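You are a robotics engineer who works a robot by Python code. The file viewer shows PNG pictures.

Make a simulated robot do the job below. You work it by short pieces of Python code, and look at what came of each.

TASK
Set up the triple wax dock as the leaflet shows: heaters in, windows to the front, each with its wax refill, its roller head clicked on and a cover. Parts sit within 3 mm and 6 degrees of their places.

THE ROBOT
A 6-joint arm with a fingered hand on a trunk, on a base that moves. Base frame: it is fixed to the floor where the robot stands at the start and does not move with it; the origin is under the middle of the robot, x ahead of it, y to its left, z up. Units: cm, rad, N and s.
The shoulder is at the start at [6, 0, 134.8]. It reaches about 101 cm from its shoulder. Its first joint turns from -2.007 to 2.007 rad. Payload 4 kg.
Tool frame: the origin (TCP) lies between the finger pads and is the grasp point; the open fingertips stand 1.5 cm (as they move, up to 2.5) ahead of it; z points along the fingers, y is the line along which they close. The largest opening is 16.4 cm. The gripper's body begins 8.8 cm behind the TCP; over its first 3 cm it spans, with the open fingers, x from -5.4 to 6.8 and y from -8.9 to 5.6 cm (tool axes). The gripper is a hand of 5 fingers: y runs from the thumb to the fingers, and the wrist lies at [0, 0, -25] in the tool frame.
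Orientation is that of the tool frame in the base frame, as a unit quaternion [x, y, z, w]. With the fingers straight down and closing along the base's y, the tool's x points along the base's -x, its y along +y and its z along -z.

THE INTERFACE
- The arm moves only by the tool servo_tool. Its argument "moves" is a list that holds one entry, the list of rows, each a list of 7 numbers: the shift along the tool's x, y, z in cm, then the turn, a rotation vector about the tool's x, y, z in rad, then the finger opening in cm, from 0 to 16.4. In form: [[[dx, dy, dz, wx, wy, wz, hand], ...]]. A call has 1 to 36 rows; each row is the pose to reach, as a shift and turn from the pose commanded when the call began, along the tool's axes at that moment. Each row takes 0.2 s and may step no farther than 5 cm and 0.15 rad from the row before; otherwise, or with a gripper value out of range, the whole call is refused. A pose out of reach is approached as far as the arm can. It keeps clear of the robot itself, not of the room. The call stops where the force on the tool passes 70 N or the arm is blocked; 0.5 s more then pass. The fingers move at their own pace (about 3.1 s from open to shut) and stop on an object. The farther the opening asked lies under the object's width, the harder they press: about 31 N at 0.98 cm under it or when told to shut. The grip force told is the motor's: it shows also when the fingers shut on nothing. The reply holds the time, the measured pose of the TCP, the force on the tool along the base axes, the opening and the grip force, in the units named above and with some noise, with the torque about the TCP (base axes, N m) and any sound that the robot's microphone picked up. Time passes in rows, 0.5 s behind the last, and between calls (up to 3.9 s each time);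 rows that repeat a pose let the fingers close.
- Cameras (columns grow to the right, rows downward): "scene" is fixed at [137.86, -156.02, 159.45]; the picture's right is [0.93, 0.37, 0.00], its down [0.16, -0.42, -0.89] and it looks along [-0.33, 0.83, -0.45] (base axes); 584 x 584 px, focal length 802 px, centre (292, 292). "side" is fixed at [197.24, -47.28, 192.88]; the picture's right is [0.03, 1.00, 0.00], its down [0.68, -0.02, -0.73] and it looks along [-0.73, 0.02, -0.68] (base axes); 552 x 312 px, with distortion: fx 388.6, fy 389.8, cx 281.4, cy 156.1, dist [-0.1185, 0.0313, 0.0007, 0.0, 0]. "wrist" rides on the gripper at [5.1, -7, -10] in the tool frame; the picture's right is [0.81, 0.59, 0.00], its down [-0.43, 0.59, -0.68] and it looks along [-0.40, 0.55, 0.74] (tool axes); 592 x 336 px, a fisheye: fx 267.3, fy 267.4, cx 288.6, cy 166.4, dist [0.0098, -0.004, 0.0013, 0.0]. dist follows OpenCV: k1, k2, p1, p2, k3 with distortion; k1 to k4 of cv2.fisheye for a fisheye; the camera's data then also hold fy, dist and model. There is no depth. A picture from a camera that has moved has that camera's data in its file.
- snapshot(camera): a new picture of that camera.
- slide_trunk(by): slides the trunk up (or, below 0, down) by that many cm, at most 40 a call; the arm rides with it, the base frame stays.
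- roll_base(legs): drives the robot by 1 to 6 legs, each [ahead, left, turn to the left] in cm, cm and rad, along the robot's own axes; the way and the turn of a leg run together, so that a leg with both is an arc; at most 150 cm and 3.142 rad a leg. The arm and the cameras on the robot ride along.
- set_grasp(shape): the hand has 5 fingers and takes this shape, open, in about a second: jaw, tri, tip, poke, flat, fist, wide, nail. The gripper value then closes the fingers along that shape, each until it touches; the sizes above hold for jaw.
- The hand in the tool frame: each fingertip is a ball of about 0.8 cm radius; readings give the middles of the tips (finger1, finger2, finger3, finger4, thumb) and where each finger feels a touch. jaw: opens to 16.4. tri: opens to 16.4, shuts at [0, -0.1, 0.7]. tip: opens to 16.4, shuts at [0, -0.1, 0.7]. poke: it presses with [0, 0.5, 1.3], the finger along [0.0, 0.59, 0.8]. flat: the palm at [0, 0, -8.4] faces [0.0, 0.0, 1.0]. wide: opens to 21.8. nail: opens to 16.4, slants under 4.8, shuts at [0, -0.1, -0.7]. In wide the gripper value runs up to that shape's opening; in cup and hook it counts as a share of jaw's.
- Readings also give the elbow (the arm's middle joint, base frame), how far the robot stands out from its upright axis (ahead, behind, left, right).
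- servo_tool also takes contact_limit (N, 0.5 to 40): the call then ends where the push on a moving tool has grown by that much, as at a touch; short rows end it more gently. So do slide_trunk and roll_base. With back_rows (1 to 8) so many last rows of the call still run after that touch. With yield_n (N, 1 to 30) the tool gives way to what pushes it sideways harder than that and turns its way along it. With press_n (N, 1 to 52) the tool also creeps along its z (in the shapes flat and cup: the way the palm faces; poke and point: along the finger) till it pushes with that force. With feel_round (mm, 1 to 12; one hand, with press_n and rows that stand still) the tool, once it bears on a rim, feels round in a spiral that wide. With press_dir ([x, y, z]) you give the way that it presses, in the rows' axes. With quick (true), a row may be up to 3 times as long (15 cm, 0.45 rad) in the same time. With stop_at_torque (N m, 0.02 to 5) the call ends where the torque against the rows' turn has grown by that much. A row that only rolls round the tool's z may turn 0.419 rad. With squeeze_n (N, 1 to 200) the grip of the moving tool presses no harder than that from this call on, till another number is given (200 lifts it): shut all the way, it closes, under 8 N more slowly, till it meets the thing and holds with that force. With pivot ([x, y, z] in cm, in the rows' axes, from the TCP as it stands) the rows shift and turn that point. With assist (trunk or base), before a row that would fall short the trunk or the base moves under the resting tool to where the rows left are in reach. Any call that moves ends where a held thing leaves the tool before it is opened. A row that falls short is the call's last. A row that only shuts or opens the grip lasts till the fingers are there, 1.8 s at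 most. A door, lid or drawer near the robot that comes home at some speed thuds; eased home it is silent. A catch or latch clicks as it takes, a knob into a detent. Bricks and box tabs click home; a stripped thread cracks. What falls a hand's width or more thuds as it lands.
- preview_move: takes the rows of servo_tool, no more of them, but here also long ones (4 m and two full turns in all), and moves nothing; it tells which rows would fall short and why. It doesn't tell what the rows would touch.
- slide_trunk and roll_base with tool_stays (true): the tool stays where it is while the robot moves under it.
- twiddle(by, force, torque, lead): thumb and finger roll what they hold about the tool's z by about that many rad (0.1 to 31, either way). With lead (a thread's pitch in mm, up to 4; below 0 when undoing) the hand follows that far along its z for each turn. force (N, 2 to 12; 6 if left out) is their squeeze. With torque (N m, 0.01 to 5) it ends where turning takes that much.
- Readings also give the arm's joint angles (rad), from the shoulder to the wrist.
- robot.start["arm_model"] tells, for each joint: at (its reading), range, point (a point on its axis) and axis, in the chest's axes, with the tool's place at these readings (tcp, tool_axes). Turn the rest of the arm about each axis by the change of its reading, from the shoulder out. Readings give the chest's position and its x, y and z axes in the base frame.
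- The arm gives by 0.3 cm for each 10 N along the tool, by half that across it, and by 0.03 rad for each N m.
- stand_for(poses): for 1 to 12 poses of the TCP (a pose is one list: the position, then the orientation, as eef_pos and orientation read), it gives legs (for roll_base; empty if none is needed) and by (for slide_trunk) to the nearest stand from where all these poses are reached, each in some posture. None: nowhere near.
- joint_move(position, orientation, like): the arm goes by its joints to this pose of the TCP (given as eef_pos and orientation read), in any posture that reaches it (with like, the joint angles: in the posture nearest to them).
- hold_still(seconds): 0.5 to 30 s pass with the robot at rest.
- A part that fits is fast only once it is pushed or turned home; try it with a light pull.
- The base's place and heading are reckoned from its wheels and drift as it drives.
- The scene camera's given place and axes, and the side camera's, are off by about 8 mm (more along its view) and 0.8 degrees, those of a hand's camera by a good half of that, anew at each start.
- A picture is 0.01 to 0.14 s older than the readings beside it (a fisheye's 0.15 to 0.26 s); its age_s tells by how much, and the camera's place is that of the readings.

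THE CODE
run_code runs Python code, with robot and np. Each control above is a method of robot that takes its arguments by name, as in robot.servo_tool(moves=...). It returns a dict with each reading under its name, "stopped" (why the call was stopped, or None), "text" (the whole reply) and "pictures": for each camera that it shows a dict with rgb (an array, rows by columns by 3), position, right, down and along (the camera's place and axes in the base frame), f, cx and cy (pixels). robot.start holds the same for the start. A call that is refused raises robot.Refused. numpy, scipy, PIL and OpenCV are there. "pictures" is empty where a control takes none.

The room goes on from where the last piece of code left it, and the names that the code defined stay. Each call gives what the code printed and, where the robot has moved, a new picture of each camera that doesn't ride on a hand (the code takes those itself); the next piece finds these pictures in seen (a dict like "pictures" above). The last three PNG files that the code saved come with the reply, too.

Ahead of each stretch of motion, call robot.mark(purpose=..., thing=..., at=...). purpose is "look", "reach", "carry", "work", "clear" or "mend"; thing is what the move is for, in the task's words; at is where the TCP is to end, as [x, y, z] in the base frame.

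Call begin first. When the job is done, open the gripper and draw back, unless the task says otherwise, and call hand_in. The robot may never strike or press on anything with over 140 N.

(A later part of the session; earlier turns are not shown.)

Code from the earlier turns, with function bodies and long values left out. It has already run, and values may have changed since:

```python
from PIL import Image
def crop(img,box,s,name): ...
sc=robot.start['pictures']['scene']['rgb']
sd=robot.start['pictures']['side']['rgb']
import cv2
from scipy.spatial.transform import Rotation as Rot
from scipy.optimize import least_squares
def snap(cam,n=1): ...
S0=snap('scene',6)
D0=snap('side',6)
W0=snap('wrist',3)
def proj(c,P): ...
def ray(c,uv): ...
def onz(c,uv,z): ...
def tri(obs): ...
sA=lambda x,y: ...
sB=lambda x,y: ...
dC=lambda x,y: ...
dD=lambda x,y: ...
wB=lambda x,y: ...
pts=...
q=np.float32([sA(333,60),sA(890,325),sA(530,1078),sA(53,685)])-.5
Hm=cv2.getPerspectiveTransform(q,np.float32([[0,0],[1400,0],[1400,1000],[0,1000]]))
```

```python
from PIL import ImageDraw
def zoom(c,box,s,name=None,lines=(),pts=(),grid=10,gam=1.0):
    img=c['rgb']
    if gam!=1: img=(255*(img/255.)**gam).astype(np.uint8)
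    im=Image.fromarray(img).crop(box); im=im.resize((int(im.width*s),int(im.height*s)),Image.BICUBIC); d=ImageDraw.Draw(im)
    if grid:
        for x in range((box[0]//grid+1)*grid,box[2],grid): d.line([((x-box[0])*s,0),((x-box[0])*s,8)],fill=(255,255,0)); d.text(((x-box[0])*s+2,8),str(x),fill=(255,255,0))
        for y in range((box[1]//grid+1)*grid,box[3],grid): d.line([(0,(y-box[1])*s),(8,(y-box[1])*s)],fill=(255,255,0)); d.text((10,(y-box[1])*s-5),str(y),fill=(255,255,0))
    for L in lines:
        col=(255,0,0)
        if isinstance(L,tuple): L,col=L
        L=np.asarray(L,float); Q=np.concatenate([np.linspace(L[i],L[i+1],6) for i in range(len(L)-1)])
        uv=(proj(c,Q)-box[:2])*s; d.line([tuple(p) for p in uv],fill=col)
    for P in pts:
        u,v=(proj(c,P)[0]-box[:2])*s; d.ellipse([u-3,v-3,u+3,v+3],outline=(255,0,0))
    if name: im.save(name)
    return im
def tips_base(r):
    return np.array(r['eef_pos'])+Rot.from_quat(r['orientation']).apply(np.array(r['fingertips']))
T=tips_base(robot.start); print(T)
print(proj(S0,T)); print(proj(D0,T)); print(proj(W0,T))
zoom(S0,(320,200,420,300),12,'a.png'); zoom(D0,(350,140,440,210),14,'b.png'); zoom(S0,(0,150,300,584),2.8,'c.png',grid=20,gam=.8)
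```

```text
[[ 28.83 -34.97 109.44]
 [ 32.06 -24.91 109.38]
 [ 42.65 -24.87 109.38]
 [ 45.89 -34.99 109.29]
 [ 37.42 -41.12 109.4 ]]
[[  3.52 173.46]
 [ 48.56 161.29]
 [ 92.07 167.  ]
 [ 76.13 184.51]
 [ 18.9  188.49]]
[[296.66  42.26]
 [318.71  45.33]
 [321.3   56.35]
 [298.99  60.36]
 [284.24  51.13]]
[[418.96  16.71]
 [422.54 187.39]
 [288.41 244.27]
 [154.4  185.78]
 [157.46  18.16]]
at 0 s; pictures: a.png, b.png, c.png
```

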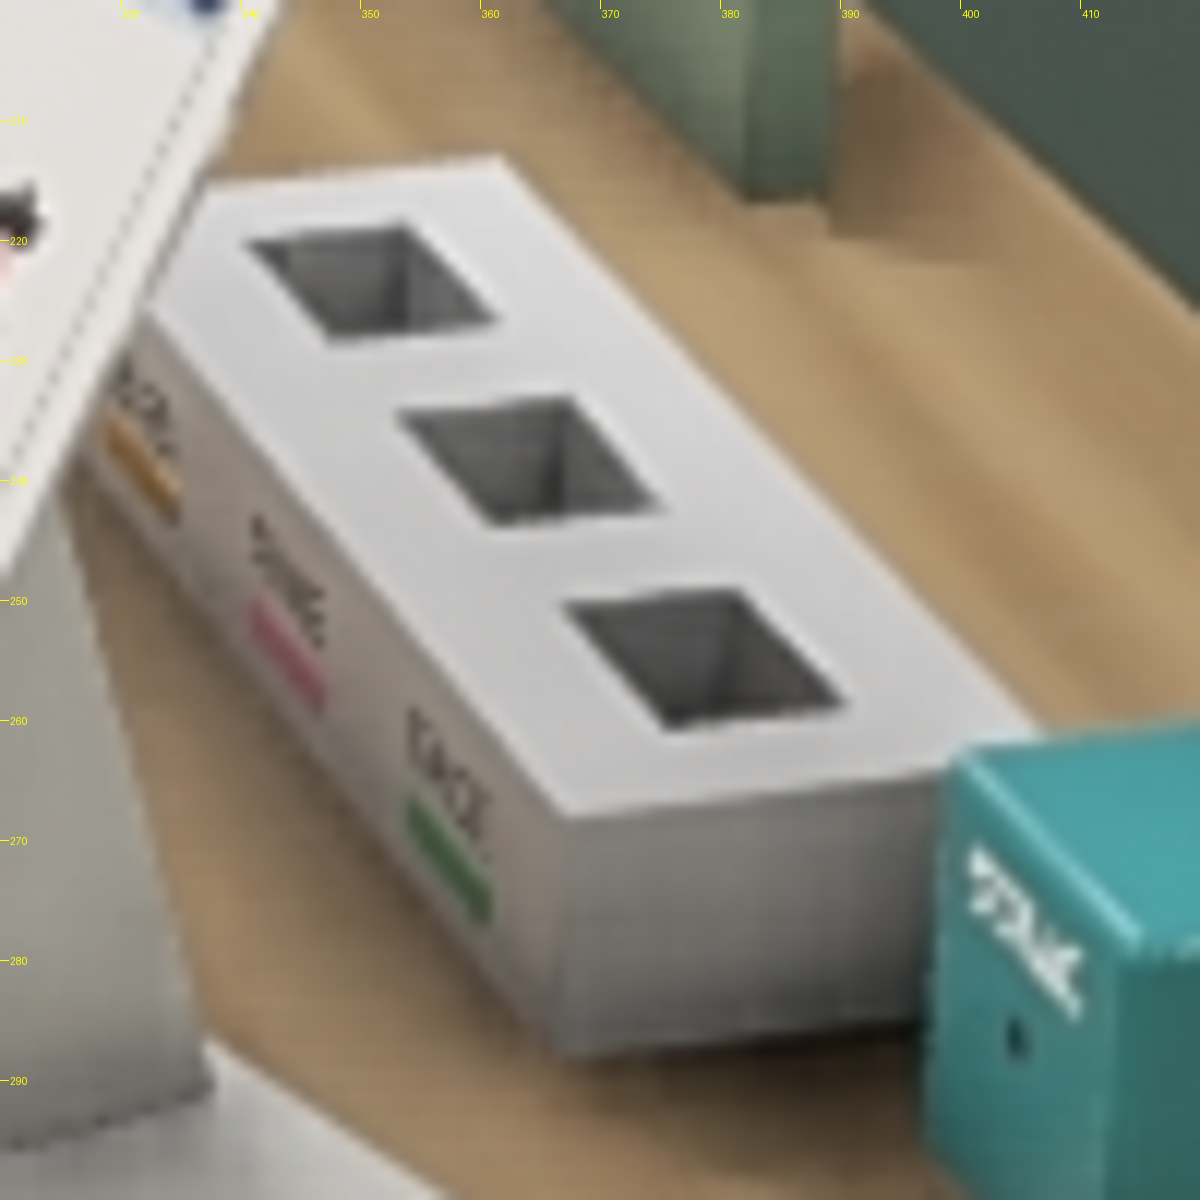

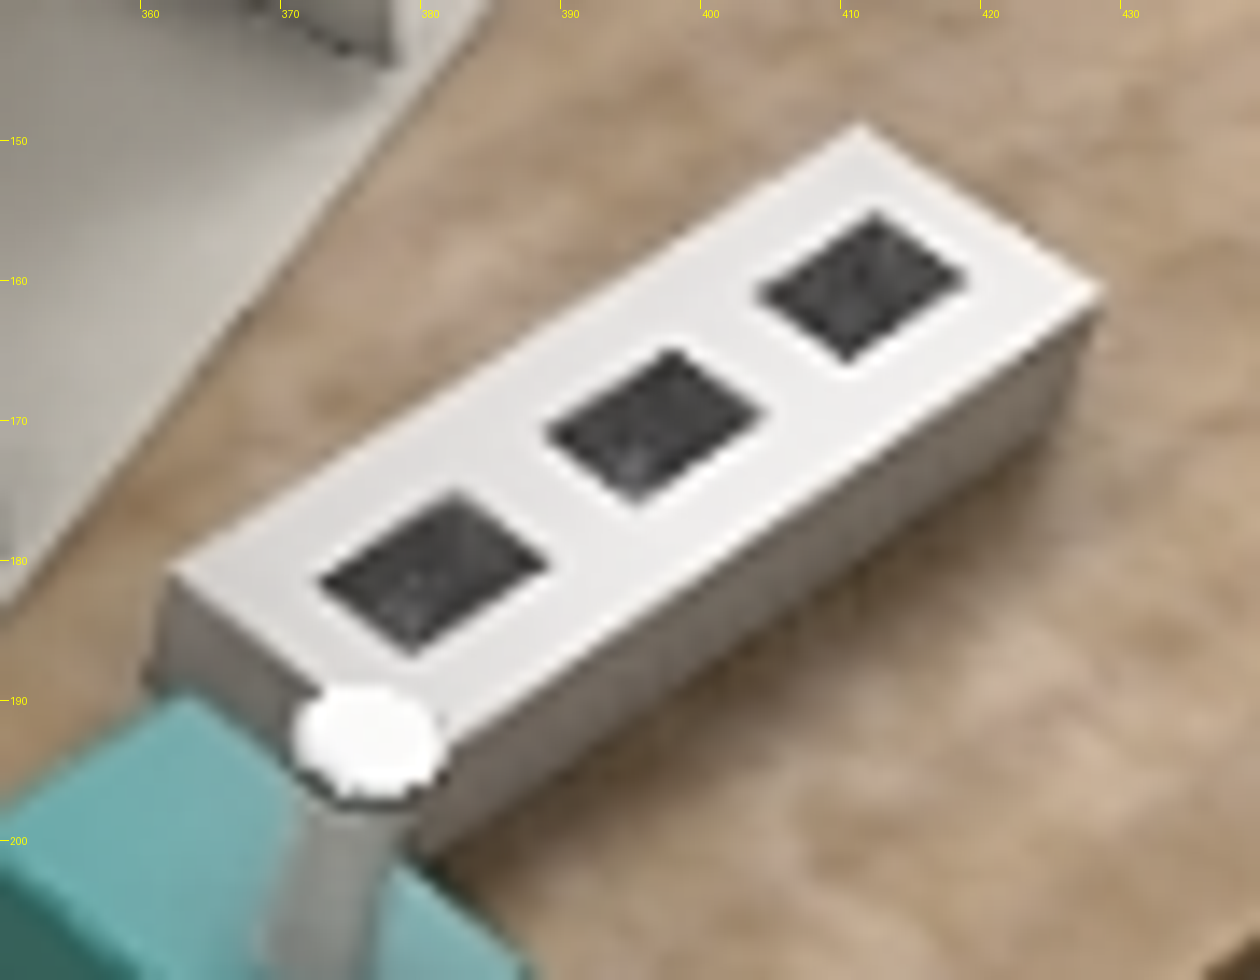

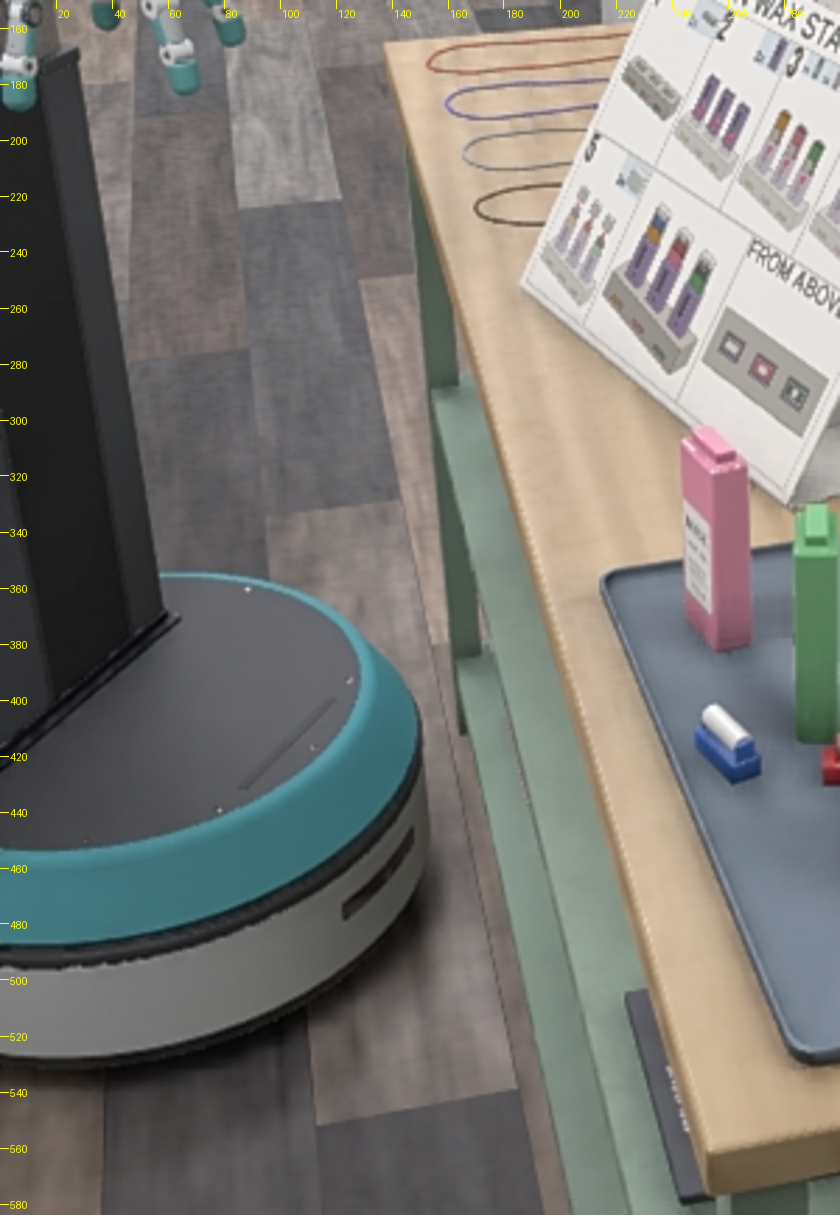

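```python
def adj(c,x):
    c=dict(c); R=Rot.from_rotvec(x[3:6])
    M=np.stack([c['right'],c['down'],c['along']],1); M=Rot.from_matrix(M).as_matrix(); M=R.as_matrix()@M
    c['position']=c['position']+x[:3]; c['right'],c['down'],c['along']=M[:,0],M[:,1],M[:,2]; return c
zA=lambda x,y:np.array([320+x/12,200+y/12]); zD=lambda x,y:np.array([350+x/14,140+y/14])
obs={}
for k,(a,b) in pts.items(): obs[k]={'S':(a,1.),'D':(b,.7)}
for k in ('s1','s2','s3','dockFR','dockBL'): obs.pop(k)
dk={'FR':((565,820),(167,568)),'BL':((502,155),(1106,288)),
'1FL':((241,241),(877,209)),'1BL':((405,221),(969,280)),'1BR':((502,322),(848,366)),'1FR':((331,344),(752,295)),
'2FL':((393,411),(674,345)),'2BL':((571,394),(768,412)),'2BR':((666,510),(636,507)),'2FR':((492,528),(540,432)),
'3FL':((557,603),(457,489)),'3BL':((739,585),(553,565)),'3BR':((850,708),(412,659)),'3FR':((668,733),(314,581))}
for k,(a,b) in dk.items(): obs[k]={'S':(zA(*a),.4),'D':(zD(*b),.3)}
obs['leafBR']['W']=(wB(226,467),1.); obs['trayNW']['W']=(wB(143,333),1.5); obs['pink']['W']=(wB(22,470),1.5); obs['hA']['W']=(wB(78,535),1.5)
obs['leafBL']={'S':(sA(53,685),1.),'W':(wB(678,484),1.)}
obs['tabFL']={'S':(np.array([385/2.8,150+43/2.8]),1.),'W':(wB(1245,548),1.5),'D':(dC(1222,8),1.5)}
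obs['trayNE']={'D':(dD(1168,478),.7),'W':(wB(208,520),1.5)}
fix=[('S',2,(81.8,161.3)),('S',3,(65.7,178.7)),('S',1,(37.7,156.2)),('S',4,(6.8,184.2)),('D',4,(282.7,52.75)),('D',3,(298,62.1)),('D',0,(295.6,43.9)),('D',2,(320.4,58.3))]
cams0={'S':S0,'D':D0,'W':W0}; keys=list(obs)
P0=np.array([tri([(cams0[c],o[0]) for c,o in obs[k].items()])[0] for k in keys])
def res(x):
    cs={'S':adj(S0,x[:6]),'D':adj(D0,x[6:12]),'W':adj(W0,x[12:18])}; P=x[18:].reshape(-1,3); r=[]
    for i,k in enumerate(keys):
        for c,(uv,s) in obs[k].items(): r+=list((proj(cs[c],P[i])[0]-uv)/s)
    for c,i,uv in fix: r+=list((proj(cs[c],T[i])[0]-uv)/.6)
    r+=list(x[0:3]/.7)+list(x[3:6]/.01)+list(x[6:9]/.7)+list(x[9:12]/.01)+list(x[12:15]/.35)+list(x[15:18]/.006)
    z=np.array([P[keys.index(k),2] for k in dk]); r+=list((z-z.mean())/.03)
    for g in (['trayNW','traySW','traySE','trayNE'],['hA','hB','hC'],['pink','green','honey'],['leafTR','leafTL'],['leafBR','leafBL','foot','tabFL']):
        z=np.array([P[keys.index(k),2] for k in g]); r+=list((z-z.mean())/.15)
    return np.array(r)
o=least_squares(res,np.r_[np.zeros(18),P0.ravel()]); x=o.x; print(o.cost, x[:18].reshape(6,3)*[[1],[57.3]]*1 if 0 else x[:18].reshape(6,3)*np.array([1,57.3]*3)[:,None])
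S1=adj(S0,x[:6]); D1=adj(D0,x[6:12]); W1=adj(W0,x[12:18]); PP=dict(zip(keys,x[18:].reshape(-1,3)))
for k in keys: print(k,PP[k],[np.round(proj({'S':S1,'D':D1,'W':W1}[c],PP[k])[0]-uv,1) for c,(uv,s) in obs[k].items()])
for i in '123':
    c=np.mean([PP[i+j] for j in('FL','BL','BR','FR')],0); print(i,c,np.linalg.norm(PP[i+'FL']-PP[i+'FR']),np.linalg.norm(PP[i+'FL']-PP[i+'BL']))
zt=PP['foot'][2]
e=onz(S1,[(385/2.8,150+43/2.8),(708/2.8,150+1152/2.8),(555/2.8,150+640/2.8)],zt); print(e, np.degrees(np.arctan2(*(e[1]-e[0])[1::-1])))
```

```text
22.919143582207873 [[ 0.34  0.5  -0.6 ]
 [-0.23 -0.08 -0.5 ]
 [ 0.06  0.4  -0.54]
 [ 0.05  0.39 -0.03]
 [ 0.08 -0.15  0.12]
 [ 0.03  0.13 -0.48]]
leafTR [ 99.24 -23.73 112.22] [array([-0.4, -0.8]), array([-0.1,  0.7])]
leafTL [ 66.6    0.68 112.25] [array([0.1, 0.4]), array([ 0.1, -0.2])]
leafBR [ 90.51 -36.52  86.22] [array([ 0.7, -0.2]), array([-0.2,  0. ]), array([ 0.7, -1.3])]
foot [102.17 -21.53  86.11] [array([-0.4, -0.7]), array([-0.2,  0.6])]
pink [ 92.17 -52.1   99.04] [array([-0.2, -0.1]), array([-0.1,  0.1]), array([-0.4,  1.1])]
green [100.92 -58.43  99.1 ] [array([0.1, 0.2]), array([ 0.1, -0.2])]
honey [110.34 -51.79  99.14] [array([-0.3,  0. ]), array([0.1, 0.4])]
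hA [101.95 -45.93  97.14] [array([-0.5, -0.2]), array([0.2, 0.6]), array([-0.9,  0.6])]
hB [117.71 -58.93  97.15] [array([-0. ,  0.1]), array([0., 0.])]
hC [109.45 -68.27  97.14] [array([-0. , -0.1]), array([-0. ,  0.1])]
blue [ 97.62 -63.63  88.53] [array([0.1, 0.1]), array([ 0. , -0.2])]
cov1 [113.39 -74.14  89.29] [array([0.3, 0.4]), array([ 0.1, -0.6])]
cov2 [121.08 -67.68  89.29] [array([-0.1, -0.1]), array([-0. ,  0.2])]
trayNW [ 83.04 -49.38  86.43] [array([-0.3,  0.3]), array([ 0.2, -0.2]), array([-0.9,  1.5])]
traySW [109.81 -83.52  86.47] [array([0.3, 0.2]), array([ 0.1, -0.6])]
traySE [128.97 -68.66  86.56] [array([-0.2,  0.4]), array([0.3, 0.1])]
FR [100.19 -14.5   90.85] [array([ 0.1, -0.4]), array([-0.2,  0. ])]
BL [90.55 14.02 90.86] [array([-0.3,  0.3]), array([0.2, 0.2])]
1FL [87.11  8.31 90.85] [array([-0.1, -0.3]), array([-0.1,  0.2])]
1BL [89.85 10.2  90.85] [array([0.2, 0.1]), array([-0. , -0.2])]
1BR [93.09  5.82 90.86] [array([0.2, 0.3]), array([ 0. , -0.3])]
1FR [90.35  3.83 90.85] [array([ 0.1, -0. ]), array([-0. , -0.1])]
2FL [92.35  1.12 90.86] [array([-0.1,  0. ]), array([0. , 0.1])]
2BL [95.13  3.03 90.86] [array([-0.2,  0. ]), array([0.1, 0.3])]
2BR [98.3  -1.47 90.85] [array([0.2, 0. ]), array([-0.1, -0.2])]
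2FR [95.58 -3.41 90.86] [array([-0.1,  0. ]), array([0. , 0.1])]
3FL [97.59 -6.15 90.86] [array([-0.,  0.]), array([0., 0.])]
3BL [100.38  -4.22  90.85] [array([ 0.1, -0. ]), array([-0. , -0.1])]
3BR [103.54  -8.66  90.85] [array([0.1, 0.1]), array([ 0. , -0.2])]
3FR [100.86 -10.68  90.86] [array([-0.1, -0.1]), array([-0. ,  0.1])]
leafBL [ 57.38 -10.84  86.15] [array([ 0.6, -0.5]), array([ 0.1, -0.8])]
tabFL [14.37 40.28 86.  ] [array([-0.4, -0.7]), array([-0.4,  2.7]), array([-2.2, -0.4])]
trayNE [102.47 -34.84  86.49] [array([ 0.1, -0. ]), array([-0.4, -0.3])]
1 [90.1   7.04 90.85] 5.526855971051512 3.3289932004124454
2 [95.34 -0.18 90.86] 5.555015160431088 3.377430804044998
3 [100.59  -7.43  90.85] 5.589891306001008 3.383142901588805
[[ 14.98  39.51  86.11]
 [108.05 -90.15  86.11]
 [ 83.5  -56.33  86.11]] -54.3288982210248
at 0 s; pictures: none, as the robot has not moved
```

```python
TH=np.radians(35.7); U=np.array([np.sin(TH),-np.cos(TH),0]); V=np.array([np.cos(TH),np.sin(TH),0]); Z=np.array([0,0,1.])
def uv(P): P=np.asarray(P); return np.stack([P@U,P@V,P@Z],-1)
def xyz(u,v,z): return u*U+v*V+z*Z
cC=lambda x,y:(x/2.8,150+y/2.8)
print('leg',uv(onz(S1,[cC(463,735)],0)))
def line2(c1,p1,c2,p2):  # a line along u, seen in two cameras
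    A=[];b=[]
    for c,p in((c1,p1),(c2,p2)):
        d=uv(ray(c,p)[0]); o=uv(c['position']); n=np.array([d[2],-d[1]]); A.append(n); b.append(n@o[1:])
    return np.linalg.solve(A,b)
print('low shelf',line2(S1,cC(512,935),W1,wB(720,122)),'mid',line2(S1,cC(530,800),W1,wB(720,226)))
print('probe',uv(tri([(S1,(448,231)),(D1,(376.3,192.7))])[0]), 'pins',uv(tri([(S1,(510,291)),(D1,dC(645,722))])[0]),uv(tri([(S1,(541,305)),(D1,dC(603,788))])[0]))
for k in ('leafTR','leafTL','hA','hB','hC','pink','green','honey','blue','cov1','cov2'): print(k,uv(PP[k]))
am=robot.start['arm_model']; AT=np.array(am['at']); PT=np.array(am['point']); AX=np.array(am['axis']); RG=np.array(am['range'])
def fk(q,all=False):
    R=np.eye(3); t=np.zeros(3); ps=[]
    for i in range(7):
        ps.append(R@PT[i]+t)
        if i==2: continue
        Ri=Rot.from_rotvec(AX[i]/np.linalg.norm(AX[i])*(q[i]-AT[i])).as_matrix()
        t=R@(PT[i]-Ri@PT[i])+t; R=R@Ri
    p=R@np.array(am['tcp'])+t; M=R@np.array(am['tool_axes']).T
    return (p,M,ps) if all else (p,M)
best={}
for q2 in np.arange(0.3,2.3,.01):
    for q4 in np.arange(.035,1.5,.02):
        q6=np.pi-q2-q4
        if abs(q6)>1.41: continue
        if q4>.9: continue
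        p,M=fk([0,q2,0,q4,0,q6,0]); h=int(round(p[2]/2)*2); r=p[0]-5.89
        if r>best.get(h,(0,))[0]: best[h]=(round(r,1),round(q2,2),round(q4,2))
for h in sorted(best): 
    if -56<h<0: print(h,best[h])
zoom(D1,(0,0,552,312),2.5,'a.png',grid=50,lines=[[xyz(72+30.8*np.cos(a),4+30.8*np.sin(a),0) for a in np.linspace(0,6.3,30)]])
```

```text
leg [[-20.64  36.9    0.  ]]
low shelf [36.99  6.49] mid [36.17 49.83]
probe [ 78.74  85.52 100.93] pins [107.06  83.12 102.2 ] [112.34  85.43 102.15]
leafTR [ 77.18  66.74 112.22]
leafTL [ 38.31  54.48 112.25]
hA [96.79 55.99 97.14]
hB [116.54  61.21  97.15]
hC [119.31  49.05  97.14]
pink [96.09 44.45 99.04]
green [106.34  47.85  99.1 ]
honey [106.44  59.39  99.14]
blue [108.64  42.14  88.53]
cov1 [126.38  48.82  89.29]
cov2 [125.62  58.83  89.29]
-54 (np.float64(70.6), np.float64(1.89), np.float64(0.12))
-52 (np.float64(71.4), np.float64(1.86), np.float64(0.12))
-50 (np.float64(72.2), np.float64(1.78), np.float64(0.22))
-48 (np.float64(72.8), np.float64(1.73), np.float64(0.26))
-46 (np.float64(73.3), np.float64(1.75), np.float64(0.18))
-44 (np.float64(73.9), np.float64(1.7), np.float64(0.22))
-42 (np.float64(74.4), np.float64(1.66), np.float64(0.24))
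-40 (np.float64(74.7), np.float64(1.59), np.float64(0.32))
-38 (np.float64(75.1), np.float64(1.6), np.float64(0.26))
-36 (np.float64(75.4), np.float64(1.6), np.float64(0.2))
-34 (np.float64(75.6), np.float64(1.6), np.float64(0.16))
-32 (np.float64(75.8), np.float64(1.56), np.float64(0.18))
-30 (np.float64(76.0), np.float64(1.49), np.float64(0.26))
-28 (np.float64(76.0), np.float64(1.48), np.float64(0.26))
-26 (np.float64(76.0), np.float64(1.44), np.float64(0.3))
-24 (np.float64(75.9), np.float64(1.38), np.float64(0.36))
-22 (np.float64(75.7), np.float64(1.32), np.float64(0.42))
-20 (np.float64(75.3), np.float64(1.26), np.float64(0.48))
-18 (np.float64(74.8), np.float64(1.2), np.float64(0.54))
-16 (np.float64(74.2), np.float64(1.14), np.float64(0.6))
-14 (np.float64(73.5), np.float64(1.08), np.float64(0.66))
-12 (np.float64(72.6), np.float64(1.02), np.float64(0.72))
-10 (np.float64(71.6), np.float64(0.96), np.float64(0.78))
-8 (np.float64(70.6), np.float64(0.9), np.float64(0.84))
at 0 s; pictures: a.png
```

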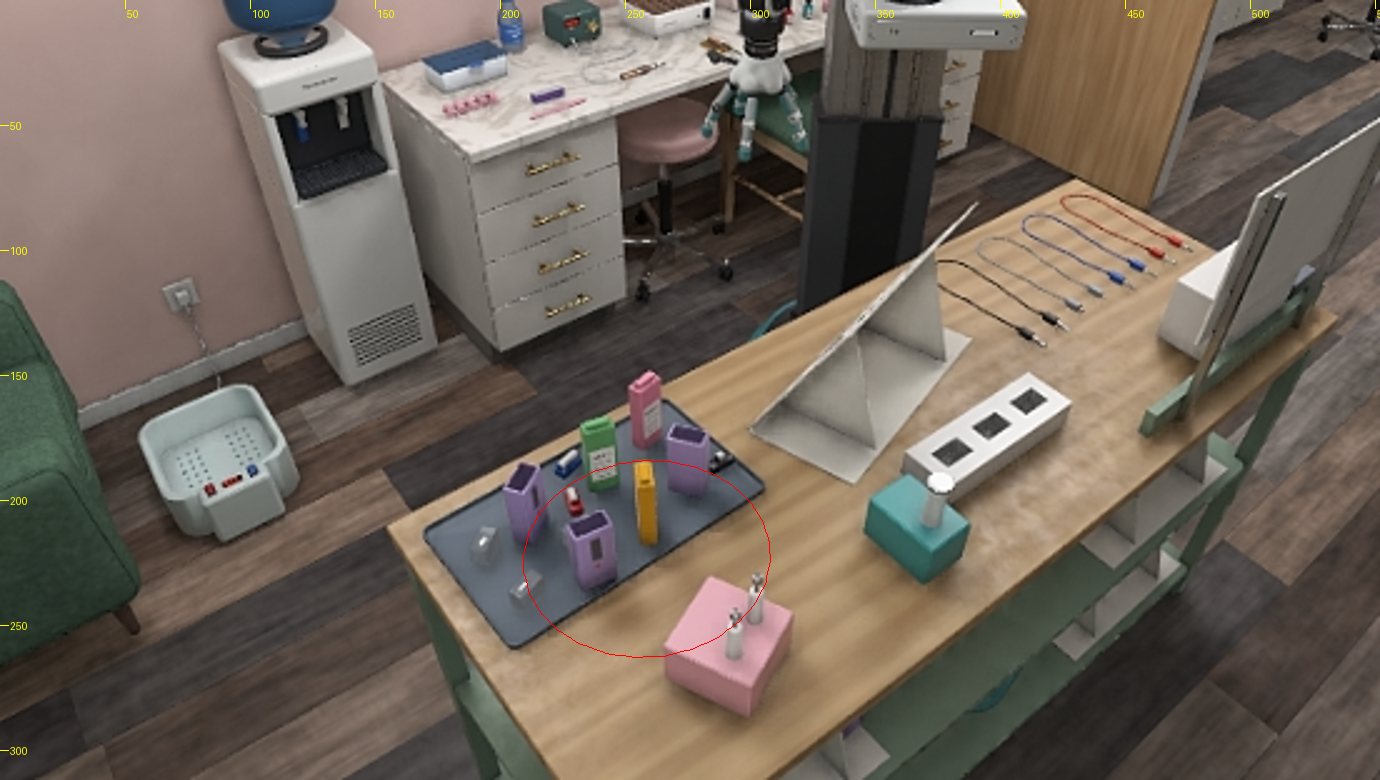

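```python
def Rdown(al):  # tool down; al = azimuth of tool y, counter-clockwise from the table's inward direction
    y=np.cos(al)*V-np.sin(al)*U; z=-Z; return Rot.from_matrix(np.stack([np.cross(y,z),y,z],1))
print('desk',uv(onz(D1,[(500/2.5,350/2.5),(625/2.5,297/2.5),(643/2.5,300/2.5),(727/2.5,280/2.5),(440/2.5,348/2.5)],0)))
poses=[list(xyz(46.8,77.3,97))+list(Rdown(0).as_quat()),list(xyz(46.8,77.3,112))+list(Rdown(0).as_quat()),list(xyz(125.6,58.8,88))+list(Rdown(0).as_quat())]
r=robot.stand_for(poses=[[float(a) for a in p] for p in poses]); print(r)
print(xyz(71.5,4,0))
```

```text
desk [[ 63.61 -87.26  -0.  ]
 [ 17.73 -86.05   0.  ]
 [ 13.97 -81.09   0.  ]
 [-14.77 -73.04   0.  ]
 [ 78.11 -99.67   0.  ]]
{'stopped': None, 'text': 'legs: None\nby: None', 'legs': None, 'by': None, 'pictures': {}}
[ 44.97 -55.73   0.  ]
at 0 s; pictures: scene, side
```

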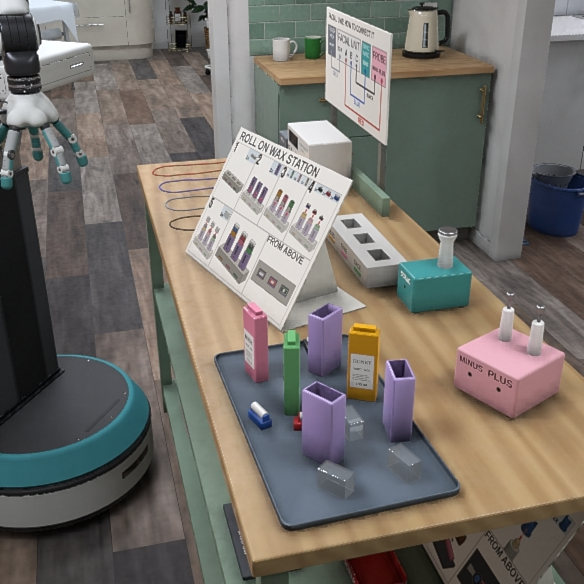

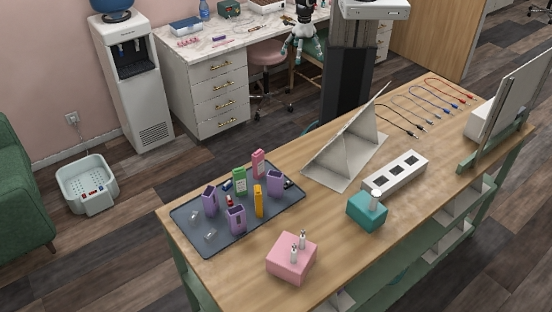

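```python
cmdP=np.array(robot.start['eef_pos']); cmdR=Rot.from_quat(robot.start['orientation'])
def row(P,R,w,P0=None,R0=None):
    P0=cmdP if P0 is None else P0; R0=cmdR if R0 is None else R0
    return [float(a) for a in np.r_[R0.inv().apply(np.asarray(P)-P0),(R0.inv()*R).as_rotvec(),w]]
for h in (-17,-30,-41):
  for rr in (68,70,72,73,74,75):
    P=np.array([5.92+rr*np.cos(.6),-rr*np.sin(.6),134.82+h])
    r=robot.preview_move(moves=[[row(P,cmdR,16.4)]]); print(h,rr,r['text'][:330].replace('\n',' | '))
print(robot.stand_for(poses=[[float(a) for a in p] for p in poses[:2]]))
print(robot.stand_for(poses=[[float(a) for a in p] for p in poses[2:]]))
```

```text
-17 68 every row is in reach | fingertips at the last pose, as now bent (base frame): [[53.4, -41.2, 117.2], [56.6, -31.1, 117.2], [67.2, -31.1, 117.2], [70.4, -41.2, 117.2], [61.9, -47.4, 117.2]]
-17 70 every row is in reach | fingertips at the last pose, as now bent (base frame): [[55.0, -42.3, 117.2], [58.2, -32.2, 117.2], [68.8, -32.2, 117.2], [72.0, -42.3, 117.2], [63.5, -48.5, 117.2]]
-17 72 every row is in reach | fingertips at the last pose, as now bent (base frame): [[56.7, -43.4, 117.2], [59.9, -33.3, 117.2], [70.5, -33.3, 117.2], [73.7, -43.4, 117.2], [65.2, -49.6, 117.2]]
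-17 73 every row is in reach | fingertips at the last pose, as now bent (base frame): [[57.5, -44.0, 117.2], [60.7, -33.9, 117.2], [71.3, -33.9, 117.2], [74.5, -44.0, 117.2], [66.0, -50.2, 117.2]]
-17 74 every row is in reach | fingertips at the last pose, as now bent (base frame): [[58.3, -44.6, 117.2], [61.5, -34.5, 117.2], [72.1, -34.5, 117.2], [75.3, -44.6, 117.2], [66.8, -50.8, 117.2]]
-17 75 every row is in reach | fingertips at the last pose, as now bent (base frame): [[59.2, -45.1, 117.2], [62.4, -35.0, 117.2], [73.0, -35.0, 117.2], [76.2, -45.1, 117.2], [67.7, -51.3, 117.2]]
-30 68 every row is in reach | fingertips at the last pose, as now bent (base frame): [[53.4, -41.2, 104.2], [56.6, -31.1, 104.2], [67.2, -31.1, 104.2], [70.4, -41.2, 104.2], [61.9, -47.4, 104.2]]
-30 70 every row is in reach | fingertips at the last pose, as now bent (base frame): [[55.1, -42.3, 104.2], [58.3, -32.2, 104.2], [68.9, -32.2, 104.2], [72.1, -42.3, 104.2], [63.6, -48.5, 104.2]]
-30 72 every row is in reach | fingertips at the last pose, as now bent (base frame): [[56.7, -43.4, 104.2], [59.9, -33.3, 104.2], [70.5, -33.3, 104.2], [73.7, -43.4, 104.2], [65.2, -49.6, 104.2]]
-30 73 every row is in reach | fingertips at the last pose, as now bent (base frame): [[57.5, -44.0, 104.2], [60.7, -33.9, 104.2], [71.3, -33.9, 104.2], [74.5, -44.0, 104.2], [66.0, -50.2, 104.2]]
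-30 74 every row is in reach | fingertips at the last pose, as now bent (base frame): [[58.4, -44.6, 104.2], [61.6, -34.5, 104.2], [72.2, -34.5, 104.2], [75.4, -44.6, 104.2], [66.9, -50.8, 104.2]]
-30 75 every row is in reach | fingertips at the last pose, as now bent (base frame): [[59.2, -45.1, 104.2], [62.4, -35.0, 104.2], [73.0, -35.0, 104.2], [76.2, -45.1, 104.2], [67.7, -51.3, 104.2]]
-41 68 every row is in reach | fingertips at the last pose, as now bent (base frame): [[53.4, -41.2, 93.2], [56.6, -31.1, 93.2], [67.2, -31.1, 93.2], [70.4, -41.2, 93.2], [61.9, -47.4, 93.2]]
-41 70 every row is in reach | fingertips at the last pose, as now bent (base frame): [[55.1, -42.3, 93.2], [58.3, -32.2, 93.2], [68.9, -32.2, 93.2], [72.1, -42.3, 93.2], [63.6, -48.5, 93.2]]
-41 72 every row is in reach | fingertips at the last pose, as now bent (base frame): [[56.7, -43.4, 93.2], [59.9, -33.3, 93.2], [70.5, -33.3, 93.2], [73.7, -43.4, 93.2], [65.2, -49.6, 93.2]]
-41 73 every row is in reach | fingertips at the last pose, as now bent (base frame): [[57.6, -44.0, 93.2], [60.8, -33.9, 93.2], [71.4, -33.9, 93.2], [74.6, -44.0, 93.2], [66.1, -50.2, 93.2]]
-41 74 every row is in reach | fingertips at the last pose, as now bent (base frame): [[58.4, -44.6, 93.2], [61.6, -34.5, 93.2], [72.2, -34.5, 93.2], [75.4, -44.6, 93.2], [66.9, -50.8, 93.2]]
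-41 75 would fall short: row 1 (row 1: the arm is stretched; short by 0.5 cm and 0.0 rad; the last pose is in reach with the trunk moved by -5.0 cm; with assist the robot looks for a place from which the rows are in reach) | fingertips at the last pose, as now bent (base frame): [[59.2, -45.1, 93.2], [62.4, -35.0, 93.2], [73.0, -35.0, 93
{'stopped': None, 'text': 'legs: None\nby: None', 'legs': None, 'by': None, 'pictures': {}}
{'stopped': None, 'text': 'legs: [[60.0, -82.5, 0.0]]\nby: 0.0', 'legs': [[60.0, -82.5, 0.0]], 'by': 0.0, 'pictures': {}}
at 0 s; pictures: scene, side
```

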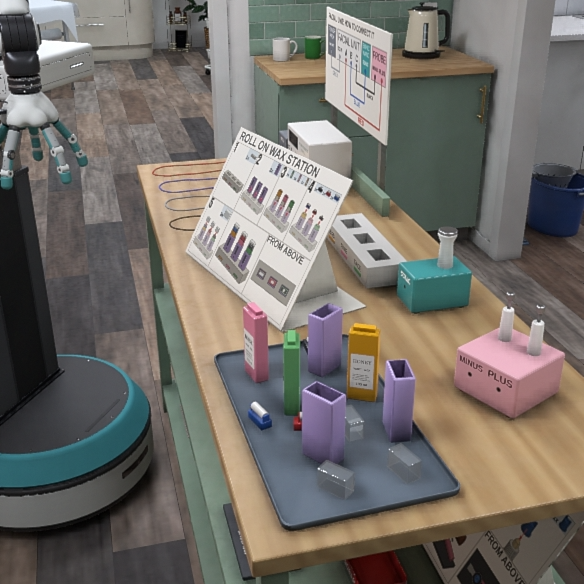

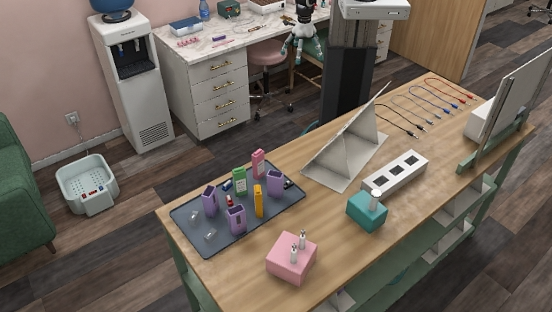

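```python
d=xyz(71.3,3.7,0)[:2]; th=TH; c_,s_=np.cos(th/2),np.sin(th/2); k=(th/2)/s_
leg=[float(k*(d[0]*c_+d[1]*s_)),float(k*(-d[0]*s_+d[1]*c_)),float(th)]; print(leg)
robot.mark(purpose='reach',thing='heater',at=[float(a) for a in xyz(103.5,41,110)])
r=robot.roll_base(legs=[leg]); print(r['text']); last=r
print(uv(r['eef_pos']), uv(list(r['robot x, y, heading'][:2])+[0]))
W2=snap('wrist',3); S2=snap('scene',4); D2=snap('side',4)
zoom(W2,(0,0,592,336),2.5,'a.png',grid=50)
```

```text
[25.79240605092177, -67.82548784026045, 0.6230825429619757]
time: 4.0
eef_pos: [94.41, -56.58, 110.07]
orientation: [-0.32, 0.948, 0.0, 0.0]
force: [0.0, -0.4, 0.0]
wrist_torque: [-0.03, 0.03, 0.01]
width: 16.4
finger_force: 0.0
shape: jaw
fingertips: [[8.54, -2.79, 0.68], [5.31, 7.27, 0.73], [-5.28, 7.31, 0.71], [-8.52, -2.81, 0.79], [-0.05, -8.94, 0.7]]
joint angles: [0.799, 0.415, 0.0, 2.093, 0.0, 0.634, -2.37]
elbow: [67.62, -52.98, 165.48]
trunk travel left (down, up): [-87.6, 11.4]
robot x, y, heading: [45.53, -53.61, 0.651]
stands out: [46.9, 31.1, 31.1, 42.0]
chest position: [45.33, -53.58, 134.83]
chest axes: [[0.7951, 0.6064, -0.0005], [-0.6064, 0.7951, -0.0001], [0.0003, 0.0004, 1.0]]
[101.04  43.65 110.07] [70.1   5.69  0.  ]
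at 4 s; pictures: scene, side, a.png
```

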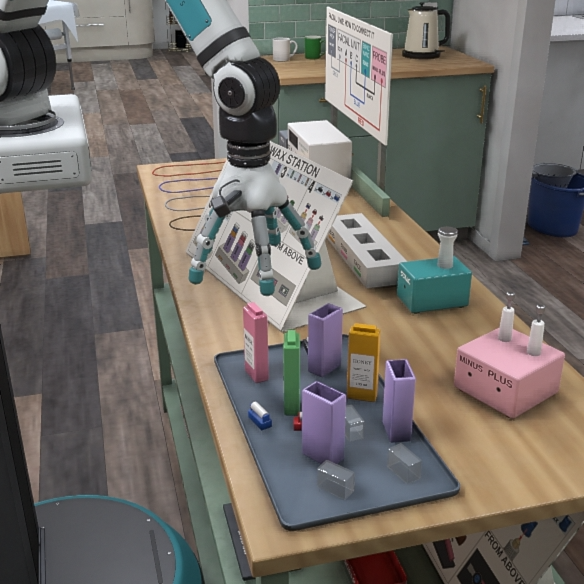

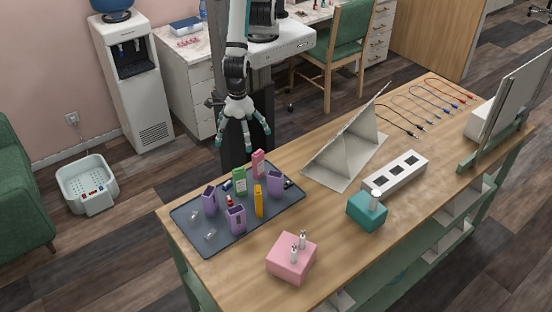

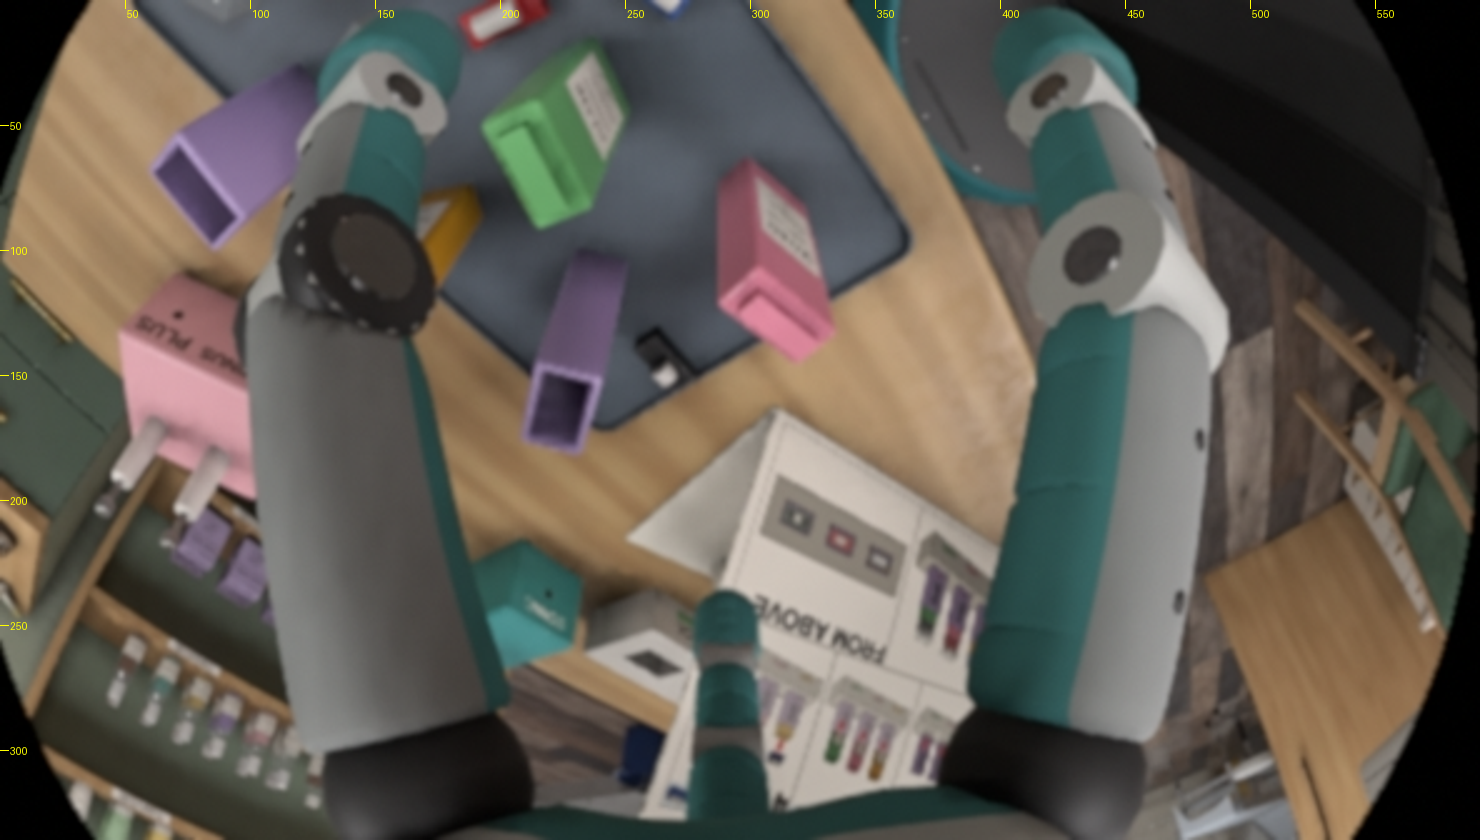

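```python
def withrgb(c,p): c=dict(c); c['rgb']=p['rgb']; return c
T2=tips_base(last); print(proj(S1,T2),proj(D1,T2)); print({k:v for k,v in W2.items() if k!='rgb'})
zoom(withrgb(S1,S2),(180,170,330,305),8,'a.png',pts=T2); zoom(withrgb(D1,D2),(200,80,280,160),13,'b.png',pts=T2)
zoom(W2,(40,0,380,290),4,'c.png',grid=20,pts=list(PP.values()))
```

```text
[[201.68 275.98]
 [210.35 246.6 ]
 [276.54 238.81]
 [315.82 262.63]
 [271.16 287.  ]] [[222.74 124.16]
 [251.52 117.6 ]
 [269.83 132.04]
 [251.25 149.57]
 [221.08 143.9 ]]
{'position': array([ 94.48, -65.31, 120.05]), 'right': array([-1.  , -0.02,  0.  ]), 'down': array([-0.01,  0.74,  0.68]), 'along': array([-0.02,  0.68, -0.74]), 'f': 267.3, 'cx': 288.6, 'cy': 166.4, 'fy': 267.4, 'dist': array([ 0.01, -0.  ,  0.  ,  0.  ]), 'model': 'fisheye', 'age_s': 0.227, 'r': {'stopped': None, 'text': 'taken', 'taken': ''}}
at 4 s; pictures: a.png, b.png, c.png
```

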